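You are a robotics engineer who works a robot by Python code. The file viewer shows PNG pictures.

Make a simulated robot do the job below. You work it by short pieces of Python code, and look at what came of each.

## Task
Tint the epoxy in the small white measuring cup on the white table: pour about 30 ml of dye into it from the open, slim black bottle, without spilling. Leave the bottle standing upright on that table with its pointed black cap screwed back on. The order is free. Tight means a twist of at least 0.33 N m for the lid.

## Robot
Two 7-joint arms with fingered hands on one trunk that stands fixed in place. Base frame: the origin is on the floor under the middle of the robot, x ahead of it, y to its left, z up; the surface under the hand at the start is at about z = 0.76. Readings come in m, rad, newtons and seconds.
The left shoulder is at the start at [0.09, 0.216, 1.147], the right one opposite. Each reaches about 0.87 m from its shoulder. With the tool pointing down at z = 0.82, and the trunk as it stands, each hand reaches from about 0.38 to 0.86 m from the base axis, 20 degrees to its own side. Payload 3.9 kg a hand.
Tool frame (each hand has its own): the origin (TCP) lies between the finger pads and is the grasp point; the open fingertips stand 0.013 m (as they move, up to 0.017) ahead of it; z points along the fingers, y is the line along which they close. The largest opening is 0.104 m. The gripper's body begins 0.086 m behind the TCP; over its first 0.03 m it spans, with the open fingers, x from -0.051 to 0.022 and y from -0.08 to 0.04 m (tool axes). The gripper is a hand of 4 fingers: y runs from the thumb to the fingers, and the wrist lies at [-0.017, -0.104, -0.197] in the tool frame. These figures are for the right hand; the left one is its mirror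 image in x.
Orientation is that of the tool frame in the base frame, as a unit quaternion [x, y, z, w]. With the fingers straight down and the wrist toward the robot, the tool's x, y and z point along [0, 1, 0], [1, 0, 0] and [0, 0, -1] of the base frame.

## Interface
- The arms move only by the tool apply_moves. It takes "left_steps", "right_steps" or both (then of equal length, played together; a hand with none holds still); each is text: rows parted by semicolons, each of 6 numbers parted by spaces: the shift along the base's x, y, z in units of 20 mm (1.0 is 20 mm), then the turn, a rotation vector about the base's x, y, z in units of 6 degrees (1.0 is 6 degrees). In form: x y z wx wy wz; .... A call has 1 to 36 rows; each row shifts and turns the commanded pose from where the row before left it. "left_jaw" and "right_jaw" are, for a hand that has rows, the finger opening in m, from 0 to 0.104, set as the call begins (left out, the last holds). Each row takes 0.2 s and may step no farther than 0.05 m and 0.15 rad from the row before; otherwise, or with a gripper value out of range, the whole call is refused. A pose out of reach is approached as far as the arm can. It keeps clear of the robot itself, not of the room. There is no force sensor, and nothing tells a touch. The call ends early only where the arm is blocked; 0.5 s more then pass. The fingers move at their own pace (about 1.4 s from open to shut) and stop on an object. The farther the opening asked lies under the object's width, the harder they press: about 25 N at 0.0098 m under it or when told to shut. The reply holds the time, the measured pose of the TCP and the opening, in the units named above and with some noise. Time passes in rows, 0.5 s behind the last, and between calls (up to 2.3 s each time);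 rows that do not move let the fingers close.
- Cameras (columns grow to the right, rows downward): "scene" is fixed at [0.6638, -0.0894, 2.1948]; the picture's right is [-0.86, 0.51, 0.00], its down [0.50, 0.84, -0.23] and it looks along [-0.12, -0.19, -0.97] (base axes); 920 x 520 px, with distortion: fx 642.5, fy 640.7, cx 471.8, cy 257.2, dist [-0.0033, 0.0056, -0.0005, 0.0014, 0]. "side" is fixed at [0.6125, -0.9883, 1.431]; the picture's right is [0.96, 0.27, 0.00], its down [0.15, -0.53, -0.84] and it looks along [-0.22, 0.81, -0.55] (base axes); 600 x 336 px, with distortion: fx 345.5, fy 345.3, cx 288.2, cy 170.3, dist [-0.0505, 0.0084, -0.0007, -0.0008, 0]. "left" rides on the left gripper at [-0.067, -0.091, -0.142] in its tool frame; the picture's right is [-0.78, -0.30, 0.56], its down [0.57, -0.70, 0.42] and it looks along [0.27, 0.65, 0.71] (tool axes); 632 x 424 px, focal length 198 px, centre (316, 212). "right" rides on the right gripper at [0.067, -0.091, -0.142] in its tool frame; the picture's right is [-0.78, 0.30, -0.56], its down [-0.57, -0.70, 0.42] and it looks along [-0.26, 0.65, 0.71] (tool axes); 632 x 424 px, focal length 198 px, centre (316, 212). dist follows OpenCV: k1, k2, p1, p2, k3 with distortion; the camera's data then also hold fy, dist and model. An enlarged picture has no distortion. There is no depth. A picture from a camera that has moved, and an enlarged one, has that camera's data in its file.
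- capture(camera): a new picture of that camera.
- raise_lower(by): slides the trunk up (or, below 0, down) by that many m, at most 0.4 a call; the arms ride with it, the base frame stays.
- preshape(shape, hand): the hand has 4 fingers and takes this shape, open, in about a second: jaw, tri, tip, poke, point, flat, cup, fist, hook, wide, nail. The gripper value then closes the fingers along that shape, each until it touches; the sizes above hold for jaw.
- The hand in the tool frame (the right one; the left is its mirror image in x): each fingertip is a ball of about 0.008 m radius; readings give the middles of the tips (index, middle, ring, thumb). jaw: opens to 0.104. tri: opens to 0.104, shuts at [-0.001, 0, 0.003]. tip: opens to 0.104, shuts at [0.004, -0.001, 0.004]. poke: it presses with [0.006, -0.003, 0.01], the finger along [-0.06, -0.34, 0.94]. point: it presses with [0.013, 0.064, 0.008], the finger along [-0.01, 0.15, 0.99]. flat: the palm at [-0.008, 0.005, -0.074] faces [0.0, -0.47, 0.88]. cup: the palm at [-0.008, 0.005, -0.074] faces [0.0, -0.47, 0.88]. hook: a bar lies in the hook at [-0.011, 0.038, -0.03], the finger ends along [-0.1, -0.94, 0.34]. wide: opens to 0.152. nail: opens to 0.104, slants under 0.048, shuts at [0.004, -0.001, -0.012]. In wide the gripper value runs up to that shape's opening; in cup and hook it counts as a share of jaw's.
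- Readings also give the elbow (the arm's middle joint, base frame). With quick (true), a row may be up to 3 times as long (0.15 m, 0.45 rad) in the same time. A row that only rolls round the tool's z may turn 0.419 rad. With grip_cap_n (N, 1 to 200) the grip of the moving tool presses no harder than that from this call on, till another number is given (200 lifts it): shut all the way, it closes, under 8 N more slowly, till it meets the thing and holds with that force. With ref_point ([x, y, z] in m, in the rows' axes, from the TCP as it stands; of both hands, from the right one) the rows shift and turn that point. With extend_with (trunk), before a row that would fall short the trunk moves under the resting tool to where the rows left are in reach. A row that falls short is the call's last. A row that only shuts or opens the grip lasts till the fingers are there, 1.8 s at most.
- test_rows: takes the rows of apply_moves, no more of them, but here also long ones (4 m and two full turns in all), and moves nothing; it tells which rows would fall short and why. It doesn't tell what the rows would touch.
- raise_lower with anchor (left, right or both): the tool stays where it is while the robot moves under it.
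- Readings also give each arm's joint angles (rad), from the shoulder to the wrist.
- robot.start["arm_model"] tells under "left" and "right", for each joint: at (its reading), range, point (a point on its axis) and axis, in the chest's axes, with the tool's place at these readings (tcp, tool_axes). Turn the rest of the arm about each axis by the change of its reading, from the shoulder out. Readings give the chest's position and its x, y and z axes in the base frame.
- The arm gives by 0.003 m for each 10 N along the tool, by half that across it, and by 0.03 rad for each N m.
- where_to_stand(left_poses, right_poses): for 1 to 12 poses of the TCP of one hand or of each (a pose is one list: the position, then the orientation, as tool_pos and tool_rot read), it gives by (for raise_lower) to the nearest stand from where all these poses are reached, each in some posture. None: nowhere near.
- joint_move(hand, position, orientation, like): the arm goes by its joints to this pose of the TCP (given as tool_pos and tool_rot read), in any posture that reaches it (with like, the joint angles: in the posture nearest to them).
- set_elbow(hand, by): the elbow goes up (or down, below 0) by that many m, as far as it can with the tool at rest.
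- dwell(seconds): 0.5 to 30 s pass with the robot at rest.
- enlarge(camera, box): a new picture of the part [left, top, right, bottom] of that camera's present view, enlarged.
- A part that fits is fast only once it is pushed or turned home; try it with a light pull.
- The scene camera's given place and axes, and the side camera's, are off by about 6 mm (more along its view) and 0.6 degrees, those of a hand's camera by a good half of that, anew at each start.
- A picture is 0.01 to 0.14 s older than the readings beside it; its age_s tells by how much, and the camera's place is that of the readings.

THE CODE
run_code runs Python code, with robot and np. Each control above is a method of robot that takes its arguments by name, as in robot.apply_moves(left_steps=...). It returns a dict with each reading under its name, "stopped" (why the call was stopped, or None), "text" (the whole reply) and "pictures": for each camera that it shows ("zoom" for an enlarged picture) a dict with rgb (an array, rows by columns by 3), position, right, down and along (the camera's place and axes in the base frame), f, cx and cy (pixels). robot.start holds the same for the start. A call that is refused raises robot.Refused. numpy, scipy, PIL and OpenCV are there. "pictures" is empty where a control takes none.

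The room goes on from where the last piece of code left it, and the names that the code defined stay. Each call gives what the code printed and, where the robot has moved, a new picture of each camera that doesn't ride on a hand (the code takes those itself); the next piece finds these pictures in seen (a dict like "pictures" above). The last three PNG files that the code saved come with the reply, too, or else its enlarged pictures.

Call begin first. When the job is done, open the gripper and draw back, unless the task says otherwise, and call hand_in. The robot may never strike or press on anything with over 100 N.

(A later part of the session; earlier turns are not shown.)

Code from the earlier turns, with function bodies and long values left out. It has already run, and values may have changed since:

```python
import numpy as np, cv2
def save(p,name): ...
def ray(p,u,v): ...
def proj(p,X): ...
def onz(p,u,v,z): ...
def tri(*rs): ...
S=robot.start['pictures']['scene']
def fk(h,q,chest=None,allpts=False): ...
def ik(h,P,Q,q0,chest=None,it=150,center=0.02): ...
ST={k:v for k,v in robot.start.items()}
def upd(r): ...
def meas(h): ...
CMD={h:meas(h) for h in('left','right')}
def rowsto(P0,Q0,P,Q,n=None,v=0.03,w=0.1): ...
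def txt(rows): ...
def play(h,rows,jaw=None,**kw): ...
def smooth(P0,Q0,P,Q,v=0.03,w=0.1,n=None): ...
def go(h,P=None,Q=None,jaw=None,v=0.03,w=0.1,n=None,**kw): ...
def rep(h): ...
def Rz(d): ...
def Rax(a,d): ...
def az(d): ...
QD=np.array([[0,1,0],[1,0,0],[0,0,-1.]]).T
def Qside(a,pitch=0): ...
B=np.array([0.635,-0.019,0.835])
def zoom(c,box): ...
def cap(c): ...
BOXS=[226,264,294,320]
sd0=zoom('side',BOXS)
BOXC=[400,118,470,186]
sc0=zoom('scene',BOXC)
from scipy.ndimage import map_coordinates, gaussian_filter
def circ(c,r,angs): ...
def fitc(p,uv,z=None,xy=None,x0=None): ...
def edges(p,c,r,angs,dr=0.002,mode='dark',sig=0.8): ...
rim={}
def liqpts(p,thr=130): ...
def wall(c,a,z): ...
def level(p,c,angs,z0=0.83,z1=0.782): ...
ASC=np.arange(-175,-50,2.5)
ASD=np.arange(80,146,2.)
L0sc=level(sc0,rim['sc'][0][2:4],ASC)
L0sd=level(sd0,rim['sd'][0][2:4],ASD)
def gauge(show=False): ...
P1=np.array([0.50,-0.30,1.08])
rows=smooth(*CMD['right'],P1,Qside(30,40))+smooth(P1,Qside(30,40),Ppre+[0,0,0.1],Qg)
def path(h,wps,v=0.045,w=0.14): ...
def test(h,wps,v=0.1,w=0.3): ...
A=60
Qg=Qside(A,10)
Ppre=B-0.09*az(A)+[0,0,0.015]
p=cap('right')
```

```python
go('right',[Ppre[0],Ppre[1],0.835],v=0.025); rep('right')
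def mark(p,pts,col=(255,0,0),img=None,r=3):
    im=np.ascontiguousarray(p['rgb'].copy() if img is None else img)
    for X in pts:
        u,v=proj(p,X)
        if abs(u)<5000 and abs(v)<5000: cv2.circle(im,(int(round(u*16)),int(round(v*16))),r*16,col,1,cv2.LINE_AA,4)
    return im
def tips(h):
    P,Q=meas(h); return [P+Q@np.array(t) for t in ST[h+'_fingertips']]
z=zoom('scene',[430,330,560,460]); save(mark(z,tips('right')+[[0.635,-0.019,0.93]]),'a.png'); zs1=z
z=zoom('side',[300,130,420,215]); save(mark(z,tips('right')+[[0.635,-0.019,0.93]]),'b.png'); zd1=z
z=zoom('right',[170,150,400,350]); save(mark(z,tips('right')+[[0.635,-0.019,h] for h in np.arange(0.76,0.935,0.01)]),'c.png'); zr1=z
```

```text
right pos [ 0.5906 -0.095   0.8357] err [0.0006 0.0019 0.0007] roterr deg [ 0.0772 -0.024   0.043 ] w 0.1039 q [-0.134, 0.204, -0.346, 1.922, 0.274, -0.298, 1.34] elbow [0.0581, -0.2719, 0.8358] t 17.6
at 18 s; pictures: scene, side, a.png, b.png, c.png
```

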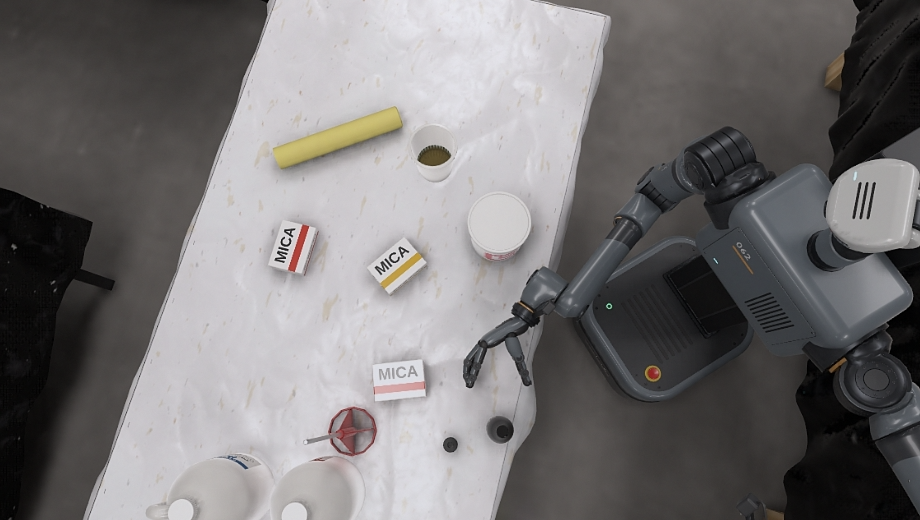

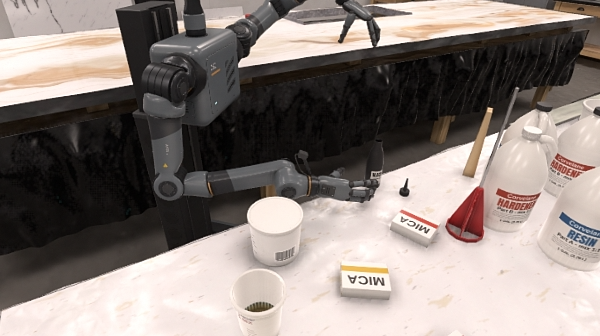

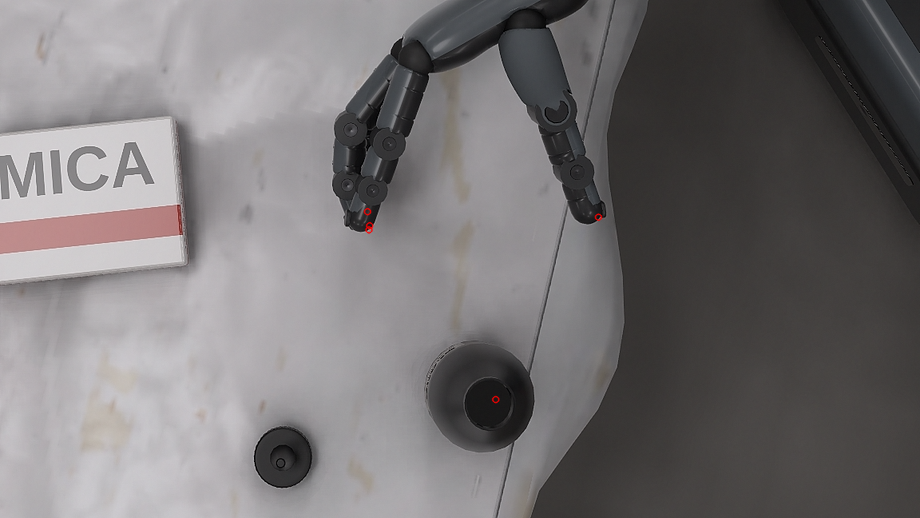

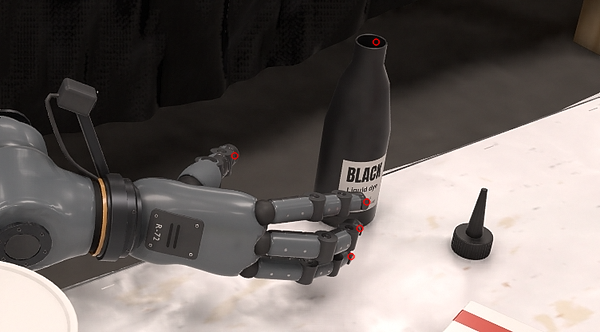

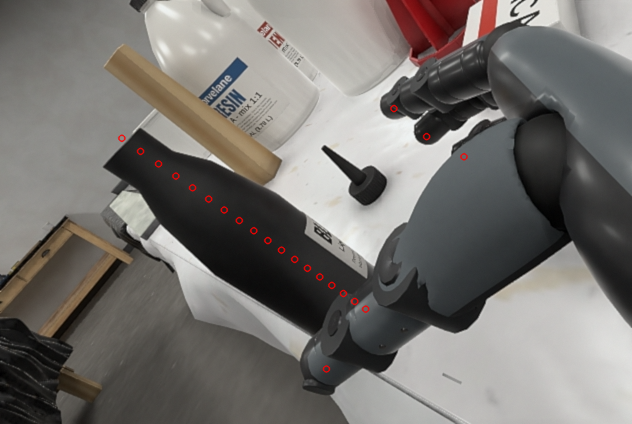

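```python
print(zs1['f'],zd1['f'],zr1['f'])
print(tri(ray(zr1,122,149),ray(zs1,488+9,404+6)))
print(tri(ray(zr1,122,149),ray(zd1,371+6,41)))
print(tri(ray(zr1,122,149),ray(zs1,488+9,404+6),ray(zd1,371+6,41)))
print('cap',tri(ray(zr1,324,147),ray(zs1,280+9,464+6),ray(zd1,484+6,189)))
print('body',tri(ray(zr1,243,232),ray(zs1,480+9,396+6)))
z=zoom('scene',[455,360,545,410]); save(mark(z,tips('right')),'a.png');print(z['f'])
z=zoom('side',[335,170,395,210]); save(mark(z,tips('right')),'b.png');print(z['f'])
```

```text
2547.4 1336.7 420.9
(array([ 0.6365, -0.0135,  0.9264]), [0.0005754762442714179, 0.0005754762442714499])
(array([ 0.6362, -0.0127,  0.9268]), [0.0005123493906596336, 0.0005123493906597516])
(array([ 0.6363, -0.0134,  0.927 ]), [0.0006801472809073806, 0.0008145933531781456, 0.000759457262768905])
cap (array([ 0.742 , -0.038 ,  0.8212]), [0.0006817817392777682, 0.0008658540847295452, 0.0009537000077892947])
body (array([ 0.6362, -0.0144,  0.8529]), [0.0008550083043816474, 0.0008550083043816295])
6563.1
2849.3
at 18 s; pictures: a.png, b.png
```

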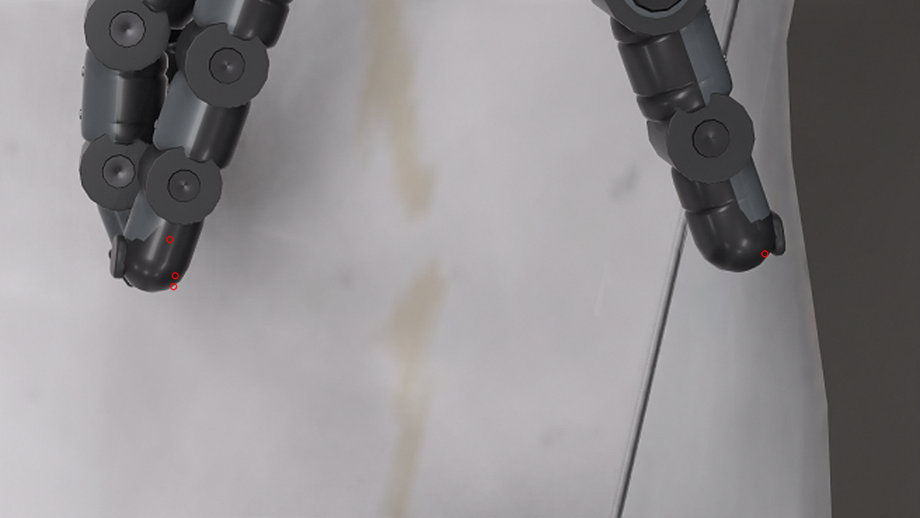

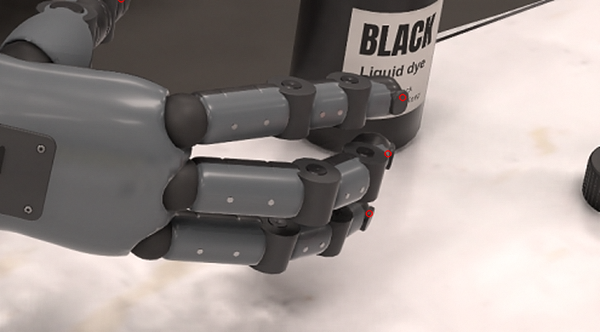

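```python
B0=np.array([0.6363,-0.0135]); CAP0=np.array([0.742,-0.038])
Pg=np.r_[B0,0.833]+0.009*az(A)
go('right',Pg-0.08*az(A)); go('right',Pg,v=0.018); rep('right')
play('right',[np.zeros(6)]*3,jaw=0.072); rep('right')
z=zoom('scene',[450,385,550,460]); save(z,'a.png')
z=zoom('side',[330,130,420,205]); save(z,'b.png')
z=zoom('right',[170,120,400,340]); save(z,'c.png')
```

```text
right pos [ 0.6392 -0.0049  0.8342] err [-0.0016  0.0008  0.0012] roterr deg [-0.0795  0.0719 -0.0278] w 0.1039 q [0.049, -0.061, -0.372, 1.646, -0.003, -0.281, 1.428] elbow [0.1141, -0.1929, 0.8377] t 20.3
right pos [ 0.6394 -0.0048  0.834 ] err [-0.0014  0.0009  0.001 ] roterr deg [-0.0795  0.0719 -0.0278] w 0.0724 q [0.051, -0.061, -0.37, 1.644, -0.002, -0.279, 1.428] elbow [0.1141, -0.1929, 0.8377] t 21.6
at 22 s; pictures: scene, side, a.png, b.png, c.png
```

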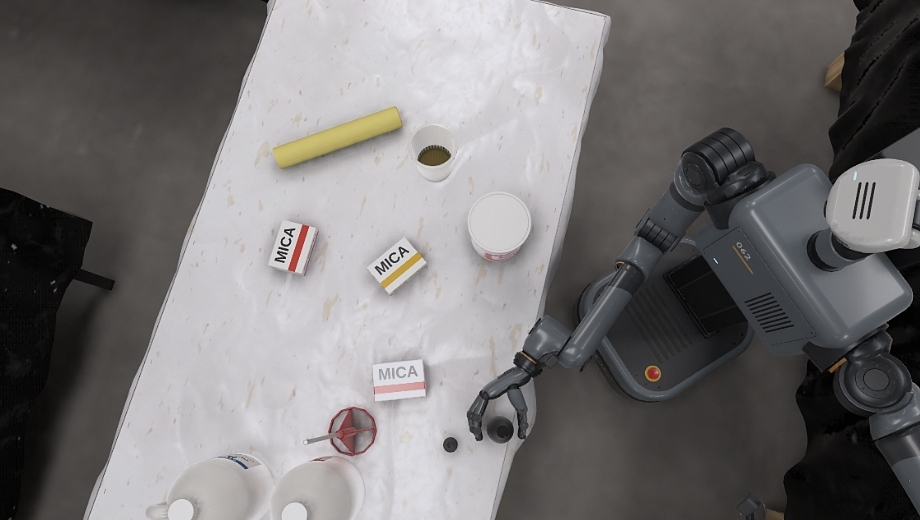

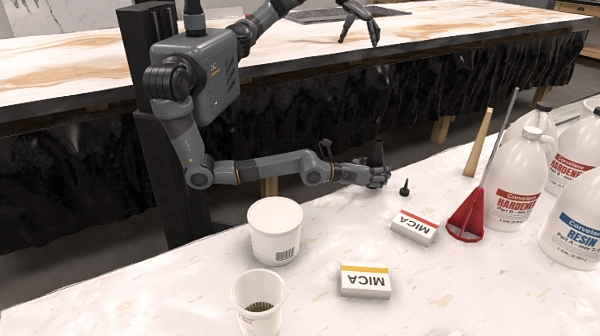

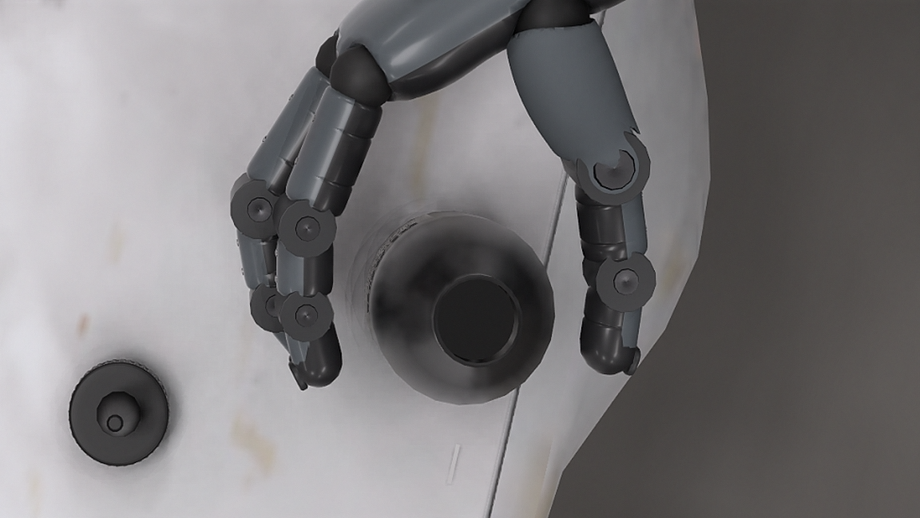

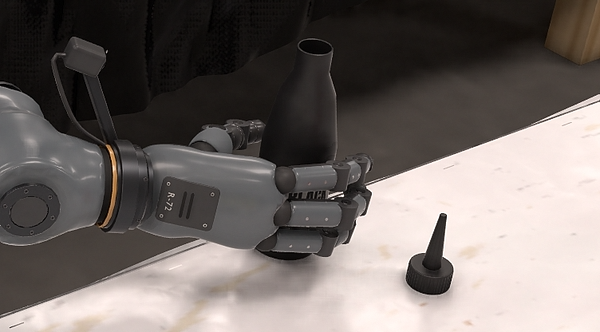

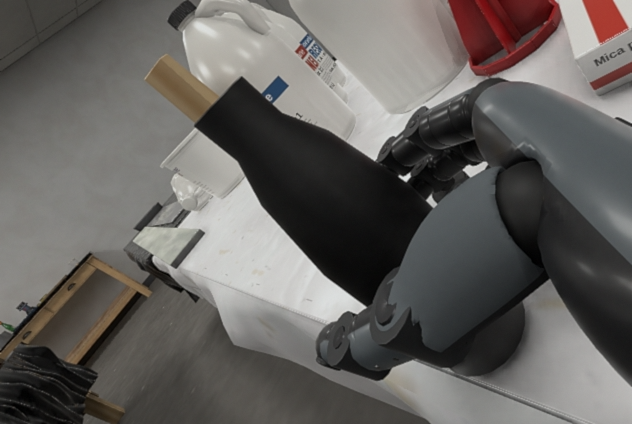

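```python
zr_pre=z
Z6=np.zeros(6)
play('right',[Z6]*4,jaw=0.0,grip_cap_n=6); rep('right'); print(ST['right_fingertips'])
play('right',[Z6]*3,jaw=0.0,grip_cap_n=25); rep('right'); print(ST['right_fingertips'])
z=zoom('scene',[450,385,550,460]); save(z,'a.png'); zs2=z
z=zoom('side',[330,130,420,205]); save(z,'b.png'); zd2=z
z=zoom('right',[170,120,400,340]); save(z,'c.png'); zr2=z
```

```text
right pos [ 0.6394 -0.0048  0.8341] err [-0.0014  0.0009  0.0011] roterr deg [ 0.0012 -0.0679 -0.0208] w 0.0416 q [0.051, -0.061, -0.37, 1.644, -0.003, -0.279, 1.428] elbow [0.1141, -0.1929, 0.8377] t 23.8
[[0.0092, 0.0255, 0.0044], [-0.0109, 0.0277, 0.0045], [-0.0317, 0.0303, 0.0012], [0.0006, -0.0321, 0.0034]]
right pos [ 0.6394 -0.0045  0.8341] err [-0.0014  0.0012  0.0011] roterr deg [ 0.0012 -0.0679 -0.0208] w 0.0381 q [0.051, -0.061, -0.37, 1.644, -0.003, -0.279, 1.428] elbow [0.1141, -0.1929, 0.8377] t 24.7
[[0.0086, 0.0245, 0.0036], [-0.0111, 0.0277, 0.0035], [-0.0316, 0.0299, 0.0003], [-0.0001, -0.0293, 0.0028]]
at 25 s; pictures: scene, side, a.png, b.png, c.png
```

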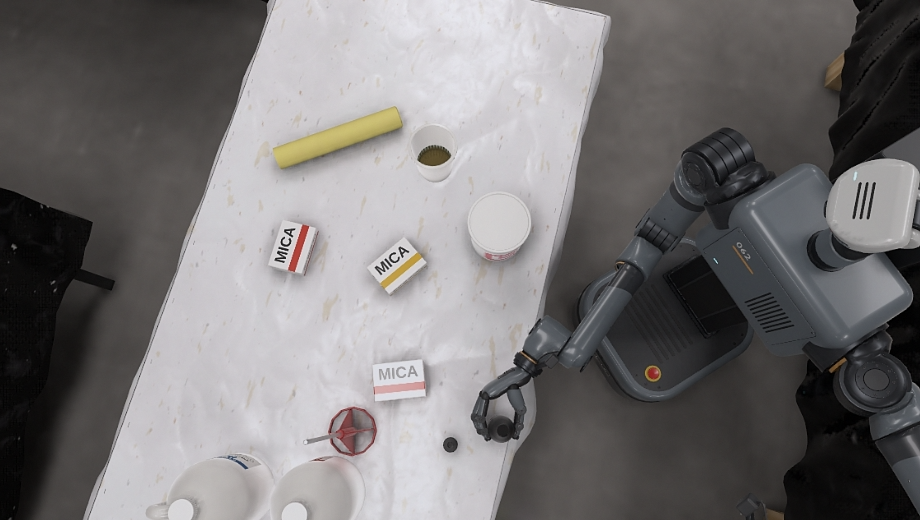

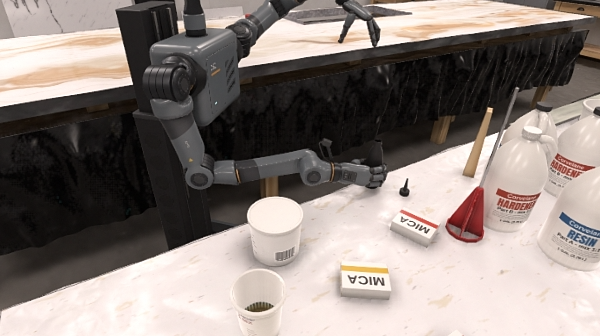

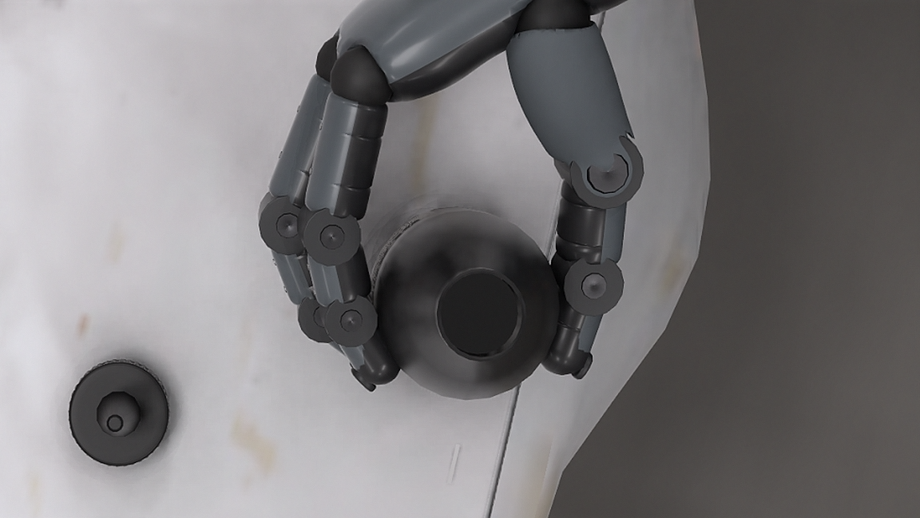

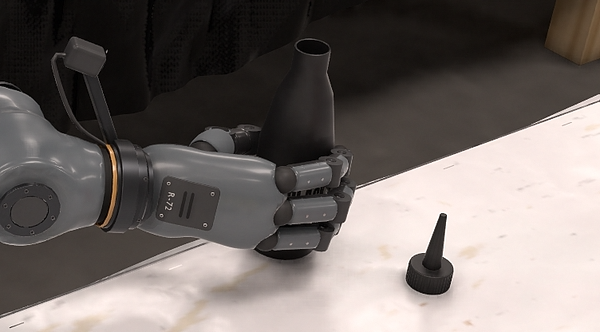

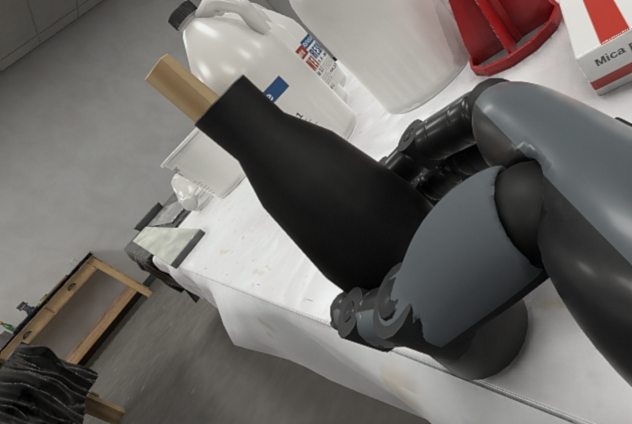

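```python
Pm,Qm=meas('right'); GR=(CMD['right'][0].copy(),CMD['right'][1].copy()); GRm=(Pm,Qm)
MOUTH=Qm.T@(np.array([0.6344,-0.0143,0.927])-Pm); AX=Qm.T@np.array([0,0,1.]); print(MOUTH,AX)
go('right',CMD['right'][0]+[0,0,0.03],v=0.01); rep('right')
z=zoom('right',[170,120,400,340]); save(z,'a.png')
go('right',CMD['right'][0]+[0.01,-0.03,0.16],v=0.02); rep('right'); print(ST['right_fingertips'])
z=zoom('right',[170,120,400,340]); save(z,'b.png'); zr3=z
```

```text
[ 0.0896  0.0007 -0.0269] [ 0.9849  0.001  -0.173 ]
right pos [ 0.6402 -0.0034  0.865 ] err [-0.0006  0.0023  0.002 ] roterr deg [-0.0795  0.0719 -0.0278] w 0.0378 q [0.073, -0.012, -0.405, 1.707, -0.089, -0.346, 1.569] elbow [0.1192, -0.2053, 0.8377] t 25.9
right pos [ 0.6509 -0.0347  1.0251] err [0.0001 0.001  0.0021] roterr deg [-0.0356 -0.0041 -0.0646] w 0.0373 q [0.319, 0.274, -0.415, 1.997, 0.021, -0.747, 1.831] elbow [0.196, -0.2832, 0.8624] t 28.8
[[0.0088, 0.0256, 0.0044], [-0.0111, 0.0277, 0.0035], [-0.0316, 0.0299, 0.0003], [-0.0001, -0.0293, 0.0028]]
at 29 s; pictures: scene, side, a.png, b.png
```

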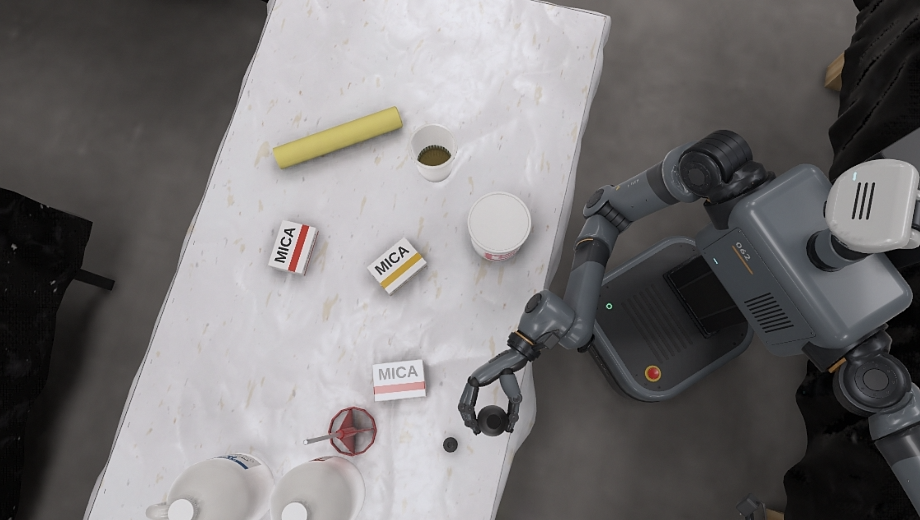

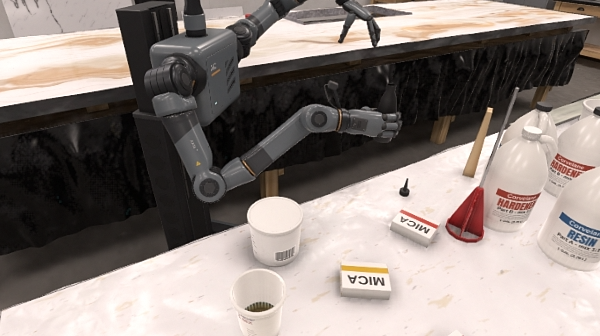

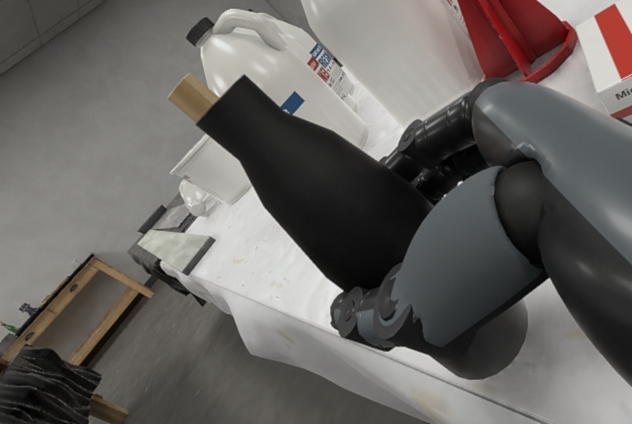

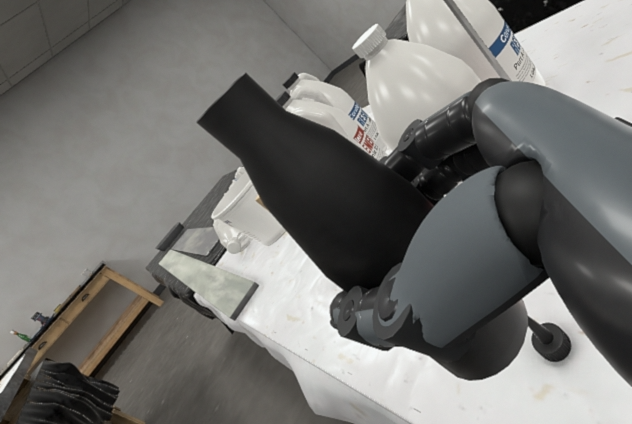

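```python
def mouth(h='right',m=True):
    P,Q=meas('right') if m else CMD['right']; return P+Q@MOUTH,Q@AX
def peek():
    M,_=mouth(); u,v=proj(S,M); z=zoom('scene',[u-14,v-12,u+10,v+9]); 
    d=S['position']-M; print('view angle',np.degrees(np.arccos(d@_/np.linalg.norm(d))))
    im=z['rgb'][:,200:720].astype(float); return np.clip(im*4,0,255).astype(np.uint8)[::2,::2]
ims=[peek()]
WP=[([0.65,-0.20,1.03],Qside(45,10)),([0.62,-0.36,1.03],Qside(30,10)),([0.55,-0.50,1.03],Qside(15,10)),([0.44,-0.63,1.03],Qside(5,10))]
test('right',WP)
for p,q_ in WP[:3]:
    go('right',p,q_,v=0.025); rep('right'); ims.append(peek())
save(np.hstack(ims),'a.png')
```

```text
view angle 2.583202808454723
8 every row is in reach
right pos [ 0.6486 -0.1994  1.0301] err [-0.0014  0.0006  0.0001] roterr deg [0.1993 0.0107 0.1454] w 0.0373 q [0.168, 0.398, -0.169, 2.108, 0.038, -0.78, 1.861] elbow [0.1464, -0.3264, 0.861] t 31.3
view angle 6.620636932866056
right pos [ 0.6203 -0.3585  1.0309] err [0.0003 0.0015 0.0009] roterr deg [-0.066   0.1435 -0.2118] w 0.0372 q [0.007, 0.466, 0.101, 2.149, 0.072, -0.771, 1.874] elbow [0.1019, -0.3549, 0.8639] t 33.9
view angle 14.580866740884023
right pos [ 0.5491 -0.4991  1.0305] err [-0.0009  0.0009  0.0005] roterr deg [0.1736 0.0862 0.1512] w 0.0371 q [-0.164, 0.464, 0.372, 2.18, 0.094, -0.754, 1.885] elbow [0.0461, -0.3624, 0.8698] t 36.2
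view angle 22.130302958291455
at 36 s; pictures: scene, side, a.png
```

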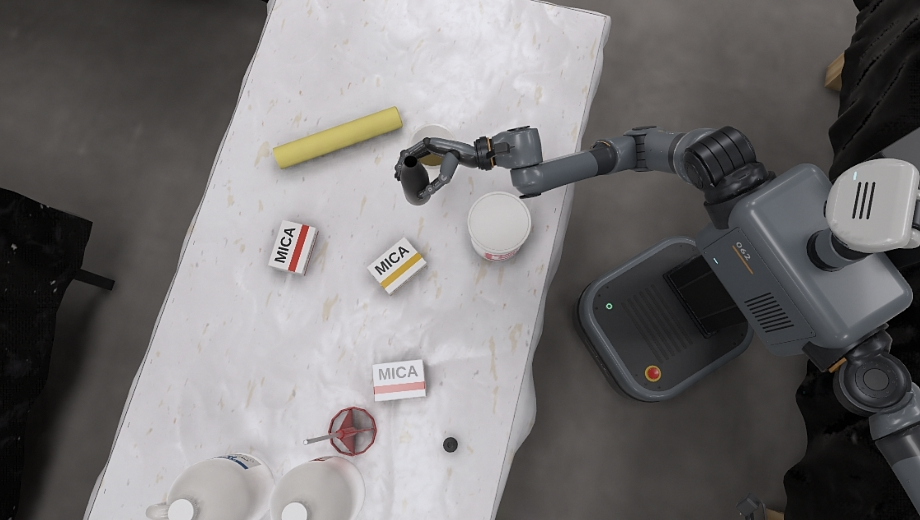

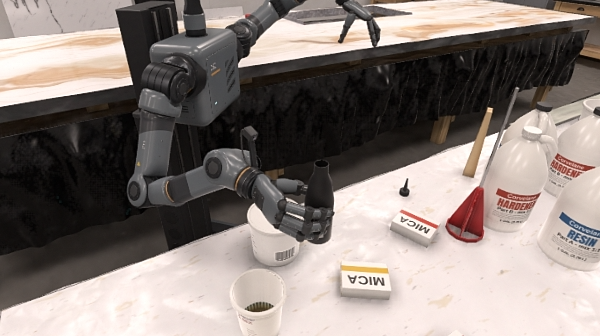

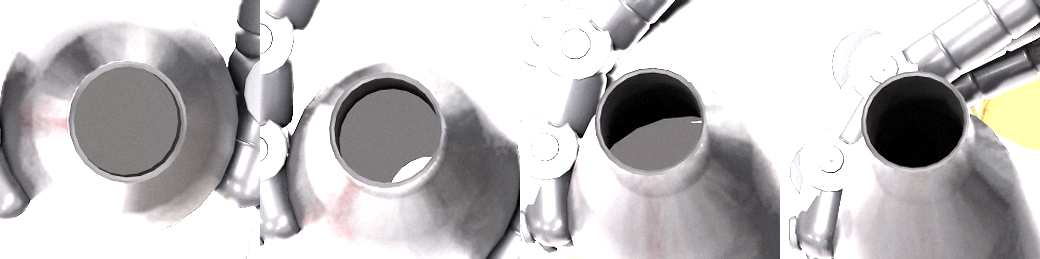

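```python
ss=np.arange(0.0005,0.164,0.001); rr_=np.interp(ss,[0,0.018,0.026,0.04,0.072,0.167],[0.011,0.011,0.015,0.019,0.027,0.027])
def Vmax(th):
    t=np.radians(th); h=np.clip((ss*np.cos(t)-0.011*np.sin(t))/np.sin(t)/rr_,-1,1)
    return (rr_**2*(np.pi-np.arccos(h)+h*np.sqrt(1-h*h))).sum()*0.001*1e6
print([(t,round(Vmax(t))) for t in (30,50,60,65,70,75,78,80,82,84,86,88,90)])
CUP=np.array([0.453,-0.603,0.884]); HA=5; PD=az(45); RA=az(-45)
def pourpose(th,zlip,back=0.012):
    Q=Rax(RA,-th)@Qside(HA,10); ax=Q@AX
    dn=np.cos(np.radians(th))*PD-np.sin(np.radians(th))*np.array([0,0,1.])
    lip=np.r_[CUP[:2],zlip]-back*PD
    return lip-0.0122*dn-Q@MOUTH,Q
for th,zl in ((0,1.12),(30,1.06),(55,0.98),(70,0.935),(85,0.92),(100,0.915)):
    P,Q=pourpose(th,zl); print(th,P,Q@AX,'wrist',P+Q@[-0.017,-0.104,-0.197],'cam',P+Q@[0.067,-0.091,-0.142],'thumb',P+Q@[0,-0.045,-0.02])
test('right',[pourpose(th,zl) for th,zl in ((0,1.12),(30,1.06),(55,0.98),(70,0.935),(85,0.92),(100,0.915))])
```

```text
[(30, 286), (50, 283), (60, 277), (65, 270), (70, 256), (75, 230), (78, 204), (80, 183), (82, 159), (84, 135), (86, 111), (88, 88), (90, 65)]
0 [ 0.4467 -0.6185  1.0271] [ 0.0007 -0.001   1.    ] wrist [ 0.2414 -0.5321  1.0446] cam [ 0.3111 -0.539   1.1177] thumb [ 0.4232 -0.5754  1.0306]
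30 [ 0.4142 -0.651   0.9812] [0.3543 0.3526 0.8661] wrist [ 0.2231 -0.5504  1.0384] cam [ 0.3144 -0.5357  1.0796] thumb [ 0.3906 -0.608   0.9773]
55 [ 0.3939 -0.6713  0.9295] [0.58   0.5783 0.5737] wrist [ 0.2241 -0.5494  1.0083] cam [ 0.3228 -0.5273  1.014 ] thumb [ 0.3682 -0.6303  0.9202]
70 [ 0.3866 -0.6786  0.9064] [0.6652 0.6636 0.3422] wrist [ 0.232  -0.5415  0.9914] cam [ 0.3296 -0.5205  0.9747] thumb [ 0.3589 -0.6397  0.8946]
85 [ 0.3835 -0.6817  0.9153] [0.7052 0.7036 0.0873] wrist [ 0.2447 -0.5288  1.0005] cam [ 0.3373 -0.5128  0.9628] thumb [ 0.3534 -0.6451  0.9018]
100 [ 0.3848 -0.6804  0.9345] [ 0.6972  0.6956 -0.1735] wrist [ 0.2615 -0.512   1.0142] cam [ 0.3453 -0.5048  0.9579] thumb [ 0.3522 -0.6463  0.9202]
9 every row is in reach
at 36 s; pictures: scene, side
```

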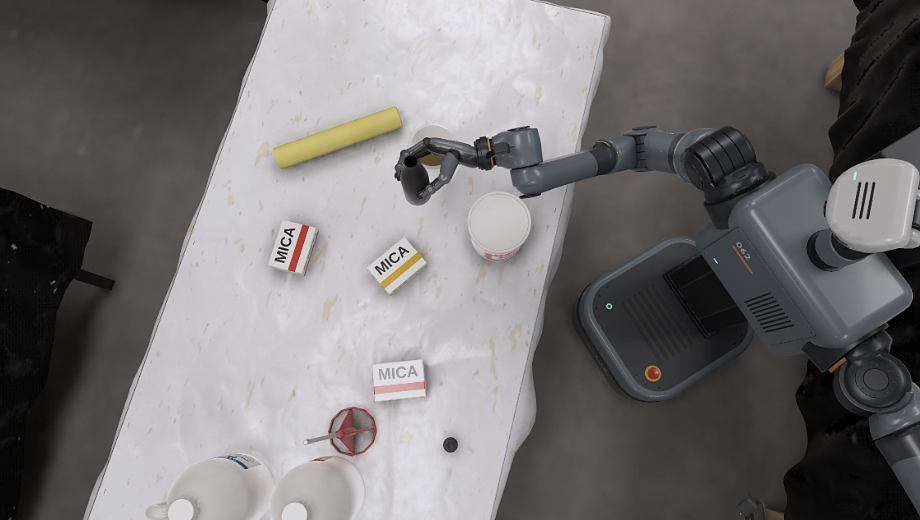

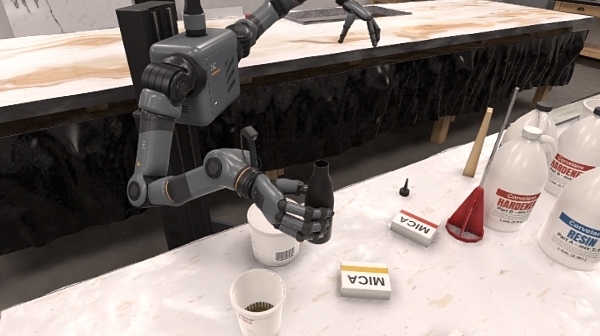

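```python
def zl_of(th): return float(np.interp(th,[0,30,55,70,78,100],[1.12,1.06,0.98,0.937,0.922,0.915]))
TH=[0.0]
def tilt(th,rate=2.5,hold=0,ease=True):
    t0=TH[0]; n=max(1,int(np.ceil(abs(th-t0)/rate*(1.57 if ease else 1))))
    s=(0.5-0.5*np.cos(np.linspace(0,np.pi,n+1)))[1:] if ease else np.linspace(0,1,n+1)[1:]
    P,Q=CMD['right']; rows=[]
    for k in s:
        t=t0+(th-t0)*k; p,q=pourpose(t,zl_of(t)); rows+=rowsto(P,Q,p,q,n=1); P,Q=p,q
    play('right',rows+[Z6]*hold); TH[0]=th
def tiltm():
    M,a=mouth(); return np.degrees(np.arccos(a[2]))
go('right',*pourpose(0,1.12),v=0.02); rep('right')
tilt(55,rate=3); rep('right'); print(tiltm(),mouth())
z=zoom('scene',[370,70,540,200]); save(z,'a.png')
z=zoom('side',[150,200,330,336]); save(z,'b.png')
save(cap('right'),'c.png')
```

```text
right pos [ 0.446  -0.6165  1.0276] err [-0.0007  0.002   0.0005] roterr deg [ 0.0172 -0.0949 -0.2018] w 0.037 q [-0.401, 0.487, 0.653, 2.183, 0.267, -0.658, 1.869] elbow [-0.0258, -0.3724, 0.89] t 39.1
right pos [ 0.395  -0.6703  0.9304] err [0.0011 0.001  0.0009] roterr deg [-0.2693 -0.1465 -0.1999] w 0.0371 q [-0.642, 0.648, 0.564, 2.042, -0.066, -0.613, 1.466] elbow [-0.0807, -0.4003, 0.9405] t 45.2
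55.075867381860654 (array([ 0.4407, -0.6153,  0.9908]), array([0.5805, 0.579 , 0.5725]))
at 45 s; pictures: scene, side, a.png, b.png, c.png
```

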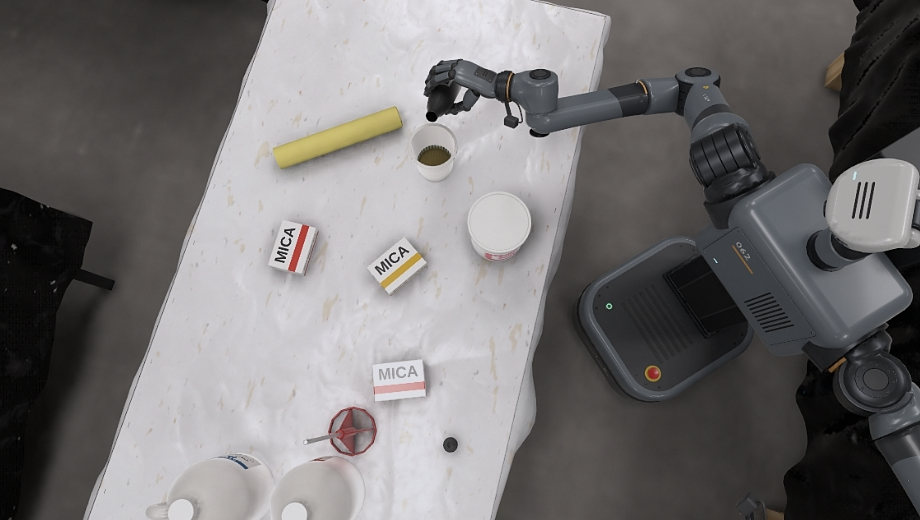

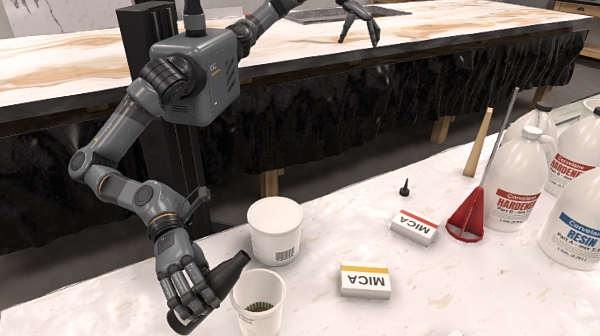

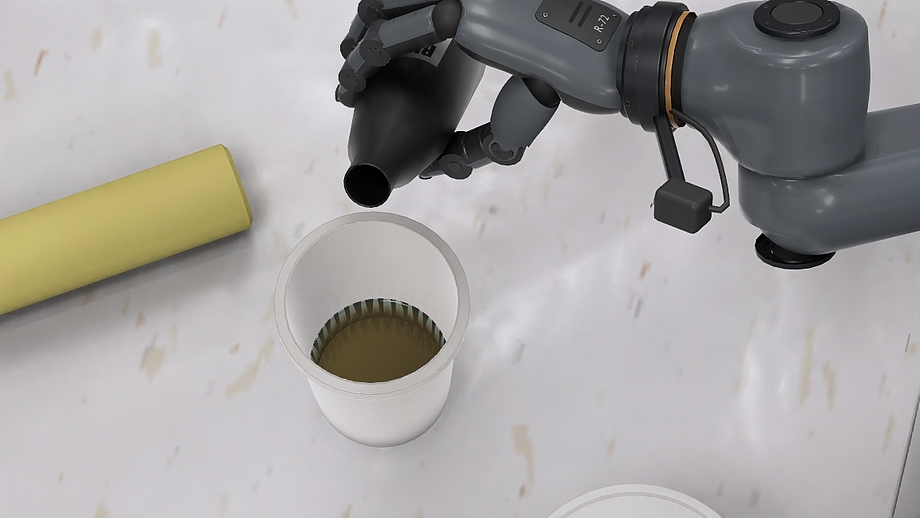

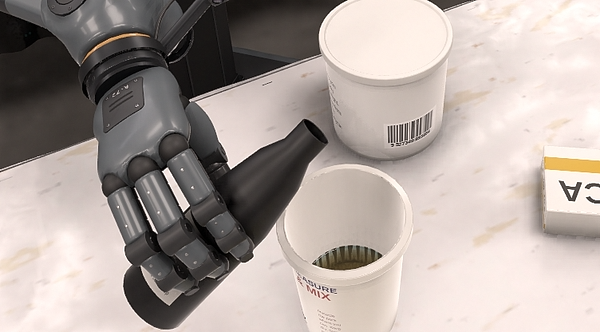

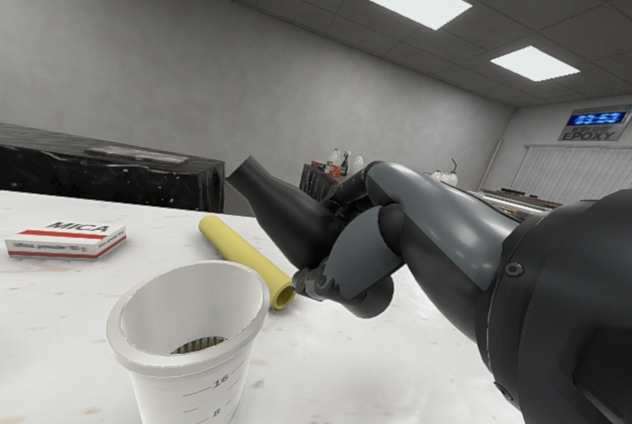

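```python
def montage(a,b):
    r=zoom('right',[150,170,310,330])
    A_=cv2.resize(a['rgb'][:,230:660],(332,400)); B_=cv2.resize(b['rgb'][:,100:480],(458,400)); C_=cv2.resize(r['rgb'][:,104:528],(400,400))
    return np.hstack([A_,B_,C_])
LOG=[]
def step(th,rate=1.0,hold=3):
    tilt(th,rate=rate,hold=hold); g=gauge(); LOG.append((ST['clock'],th,g[0],g[1])); print('t %.1f th %.2f meas %.2f  ml %.1f %.1f'%(ST['clock'],th,tiltm(),g[0],g[1])); return g
g=step(66,rate=1.5); save(montage(g[2],g[3]),'a.png')
for th in (69,71,73,74.5,76):
    if max(g[:2])>0.8: break
    g=step(th)
save(montage(g[2],g[3]),'b.png')
if max(g[:2])>0.8: g=step(TH[0]-6,rate=2)
save(cap('right'),'c.png')
```

```text
t 48.6 th 66.00 meas 65.93  ml 0.0 0.0
t 50.7 th 69.00 meas 68.79  ml 0.0 0.0
t 52.6 th 71.00 meas 70.82  ml 0.0 0.0
t 54.5 th 73.00 meas 72.88  ml 0.0 0.0
t 56.2 th 74.50 meas 74.71  ml 0.0 0.0
t 57.9 th 76.00 meas 75.81  ml 0.0 0.0
at 58 s; pictures: scene, side, a.png, b.png, c.png
```

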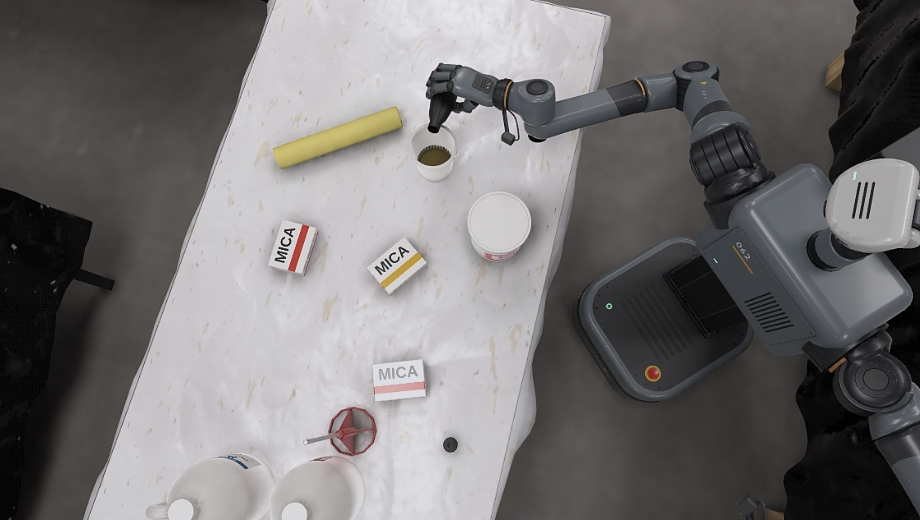

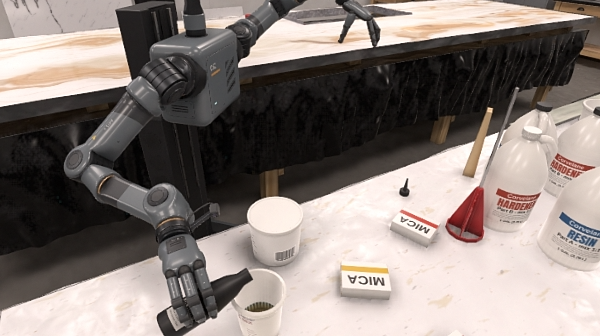

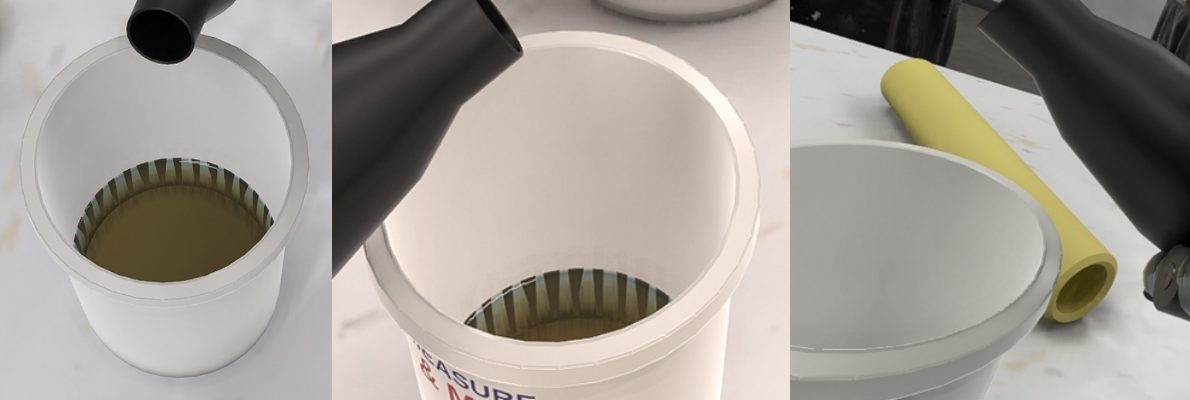

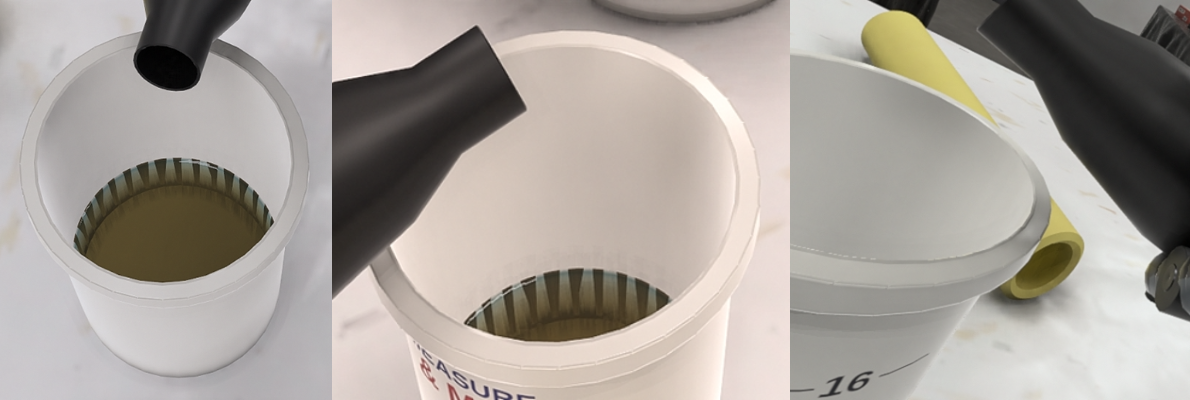

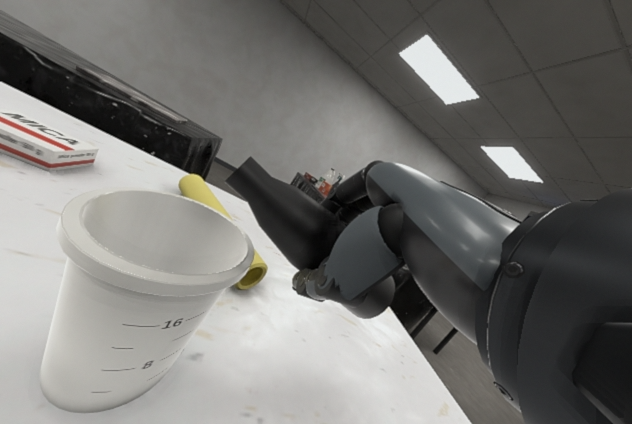

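```python
def stream(a,b):
    g=a['rgb'].astype(float).mean(2)[165:190,380:520]; h=b['rgb'].astype(float).mean(2)[150:195,230:380]
    return int((g<140).sum()),int((h<140).sum())
print(stream(g[2],g[3]))
for th in np.arange(77,88.1,1.0):
    g=step(th,hold=2); s=stream(g[2],g[3]); print(s)
    if max(g[:2])>0.8 or max(s)>10: break
m=montage(g[2],g[3]); save(m,'a.png'); THF=TH[0]
g=step(TH[0]-6,rate=3); save(montage(g[2],g[3]),'b.png')
```

```text
(0, 0)
t 58.8 th 77.00 meas 76.79  ml 0.0 0.0
(0, 0)
t 59.9 th 78.00 meas 77.95  ml 0.0 0.0
(0, 0)
t 60.9 th 79.00 meas 79.11  ml 0.0 0.0
(0, 0)
t 62.3 th 80.00 meas 79.75  ml -5.9 -12.8
(0, 0)
t 63.7 th 81.00 meas 81.09  ml -5.9 -10.2
(0, 0)
t 65.1 th 82.00 meas 81.79  ml -13.4 -7.5
(0, 0)
t 66.2 th 83.00 meas 82.86  ml -12.6 -8.6
(0, 0)
t 67.3 th 84.00 meas 83.67  ml -11.5 -8.0
(0, 0)
t 68.4 th 85.00 meas 85.18  ml -11.2 -7.5
(4, 28)
t 70.7 th 79.00 meas 79.14  ml -9.6 -8.0
at 71 s; pictures: scene, side, a.png, b.png
```

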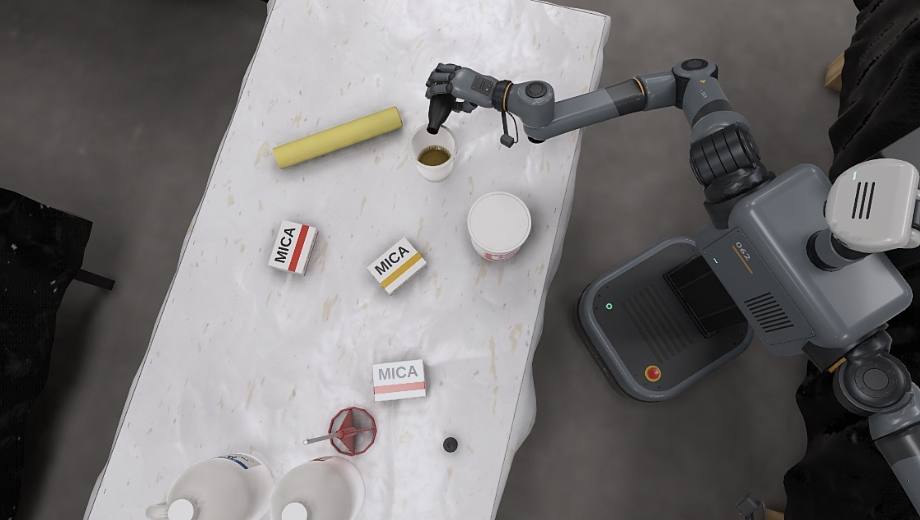

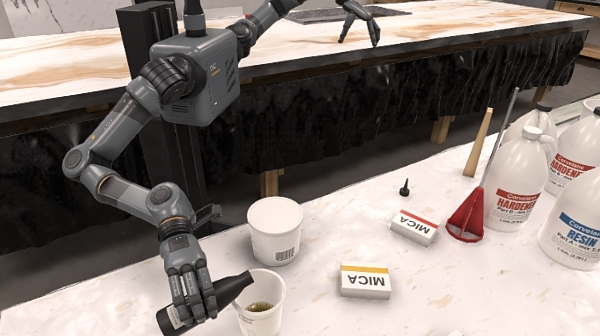

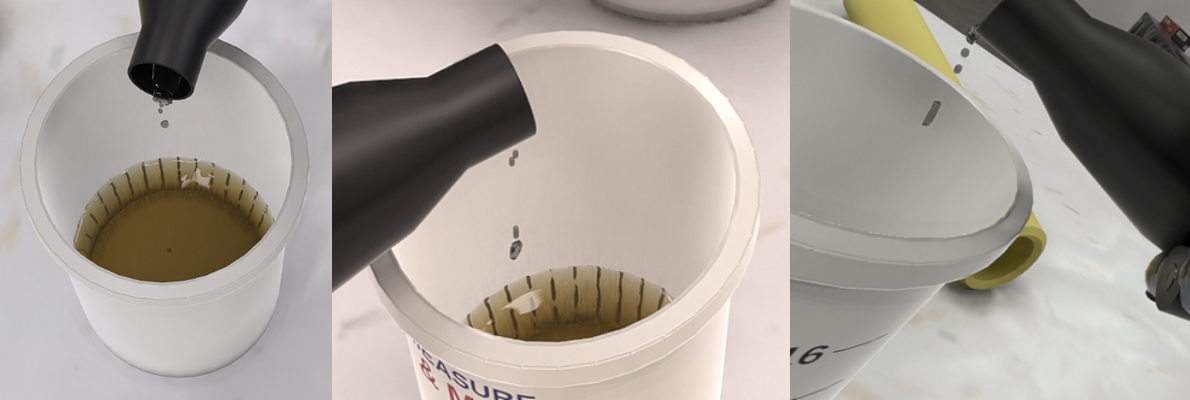

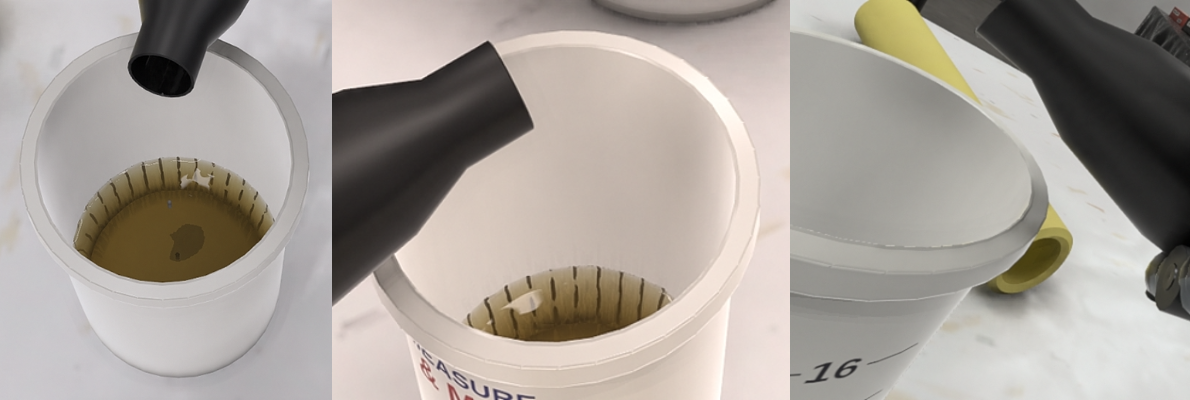

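```python
sc1,sd1=g[2],g[3]
def crop(p,x0,y0,x1,y1,k=3): return cv2.resize(p['rgb'][y0:y1,x0:x1],None,fx=k,fy=k,interpolation=cv2.INTER_CUBIC)
save(np.vstack([crop(sc0,310,185,600,330),crop(sc1,310,185,600,330)]),'a.png')
save(np.vstack([crop(sd0,195,200,395,290,4),crop(sd1,195,200,395,290,4)]),'b.png')
for p in (sd0,sd1): print(p['rgb'][212:232,296].tolist())
for p in (sc0,sc1): print(p['rgb'][196:216,436].tolist())
```

```text
[[207, 192, 183], [207, 193, 184], [209, 194, 185], [210, 195, 186], [211, 195, 186], [212, 197, 187], [211, 197, 187], [210, 195, 185], [212, 197, 187], [220, 204, 194], [215, 199, 189], [127, 115, 104], [60, 53, 42], [58, 57, 46], [52, 54, 43], [68, 69, 58], [80, 81, 68], [97, 96, 81], [111, 109, 93], [124, 120, 103]]
[[200, 187, 177], [200, 186, 177], [200, 186, 177], [200, 185, 176], [198, 183, 175], [196, 182, 173], [197, 183, 174], [196, 182, 174], [199, 186, 176], [178, 164, 152], [169, 154, 139], [175, 159, 140], [167, 151, 129], [167, 150, 125], [166, 150, 121], [166, 150, 119], [165, 148, 116], [162, 144, 112], [160, 142, 109], [159, 139, 106]]
[[182, 177, 177], [182, 177, 176], [184, 179, 177], [183, 179, 177], [181, 177, 175], [182, 178, 176], [182, 177, 176], [183, 178, 177], [186, 181, 180], [180, 175, 170], [90, 84, 75], [43, 38, 26], [59, 57, 44], [48, 48, 37], [48, 49, 38], [52, 51, 40], [53, 51, 40], [56, 53, 40], [58, 54, 41], [58, 54, 39]]
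[[183, 179, 177], [183, 179, 178], [183, 178, 178], [183, 178, 178], [184, 180, 179], [184, 179, 178], [184, 180, 179], [192, 188, 186], [162, 157, 153], [78, 71, 63], [63, 54, 43], [79, 70, 57], [80, 70, 55], [80, 70, 53], [82, 71, 53], [87, 76, 57], [88, 78, 57], [92, 81, 59], [94, 83, 60], [104, 92, 68]]
at 71 s; pictures: a.png, b.png
```

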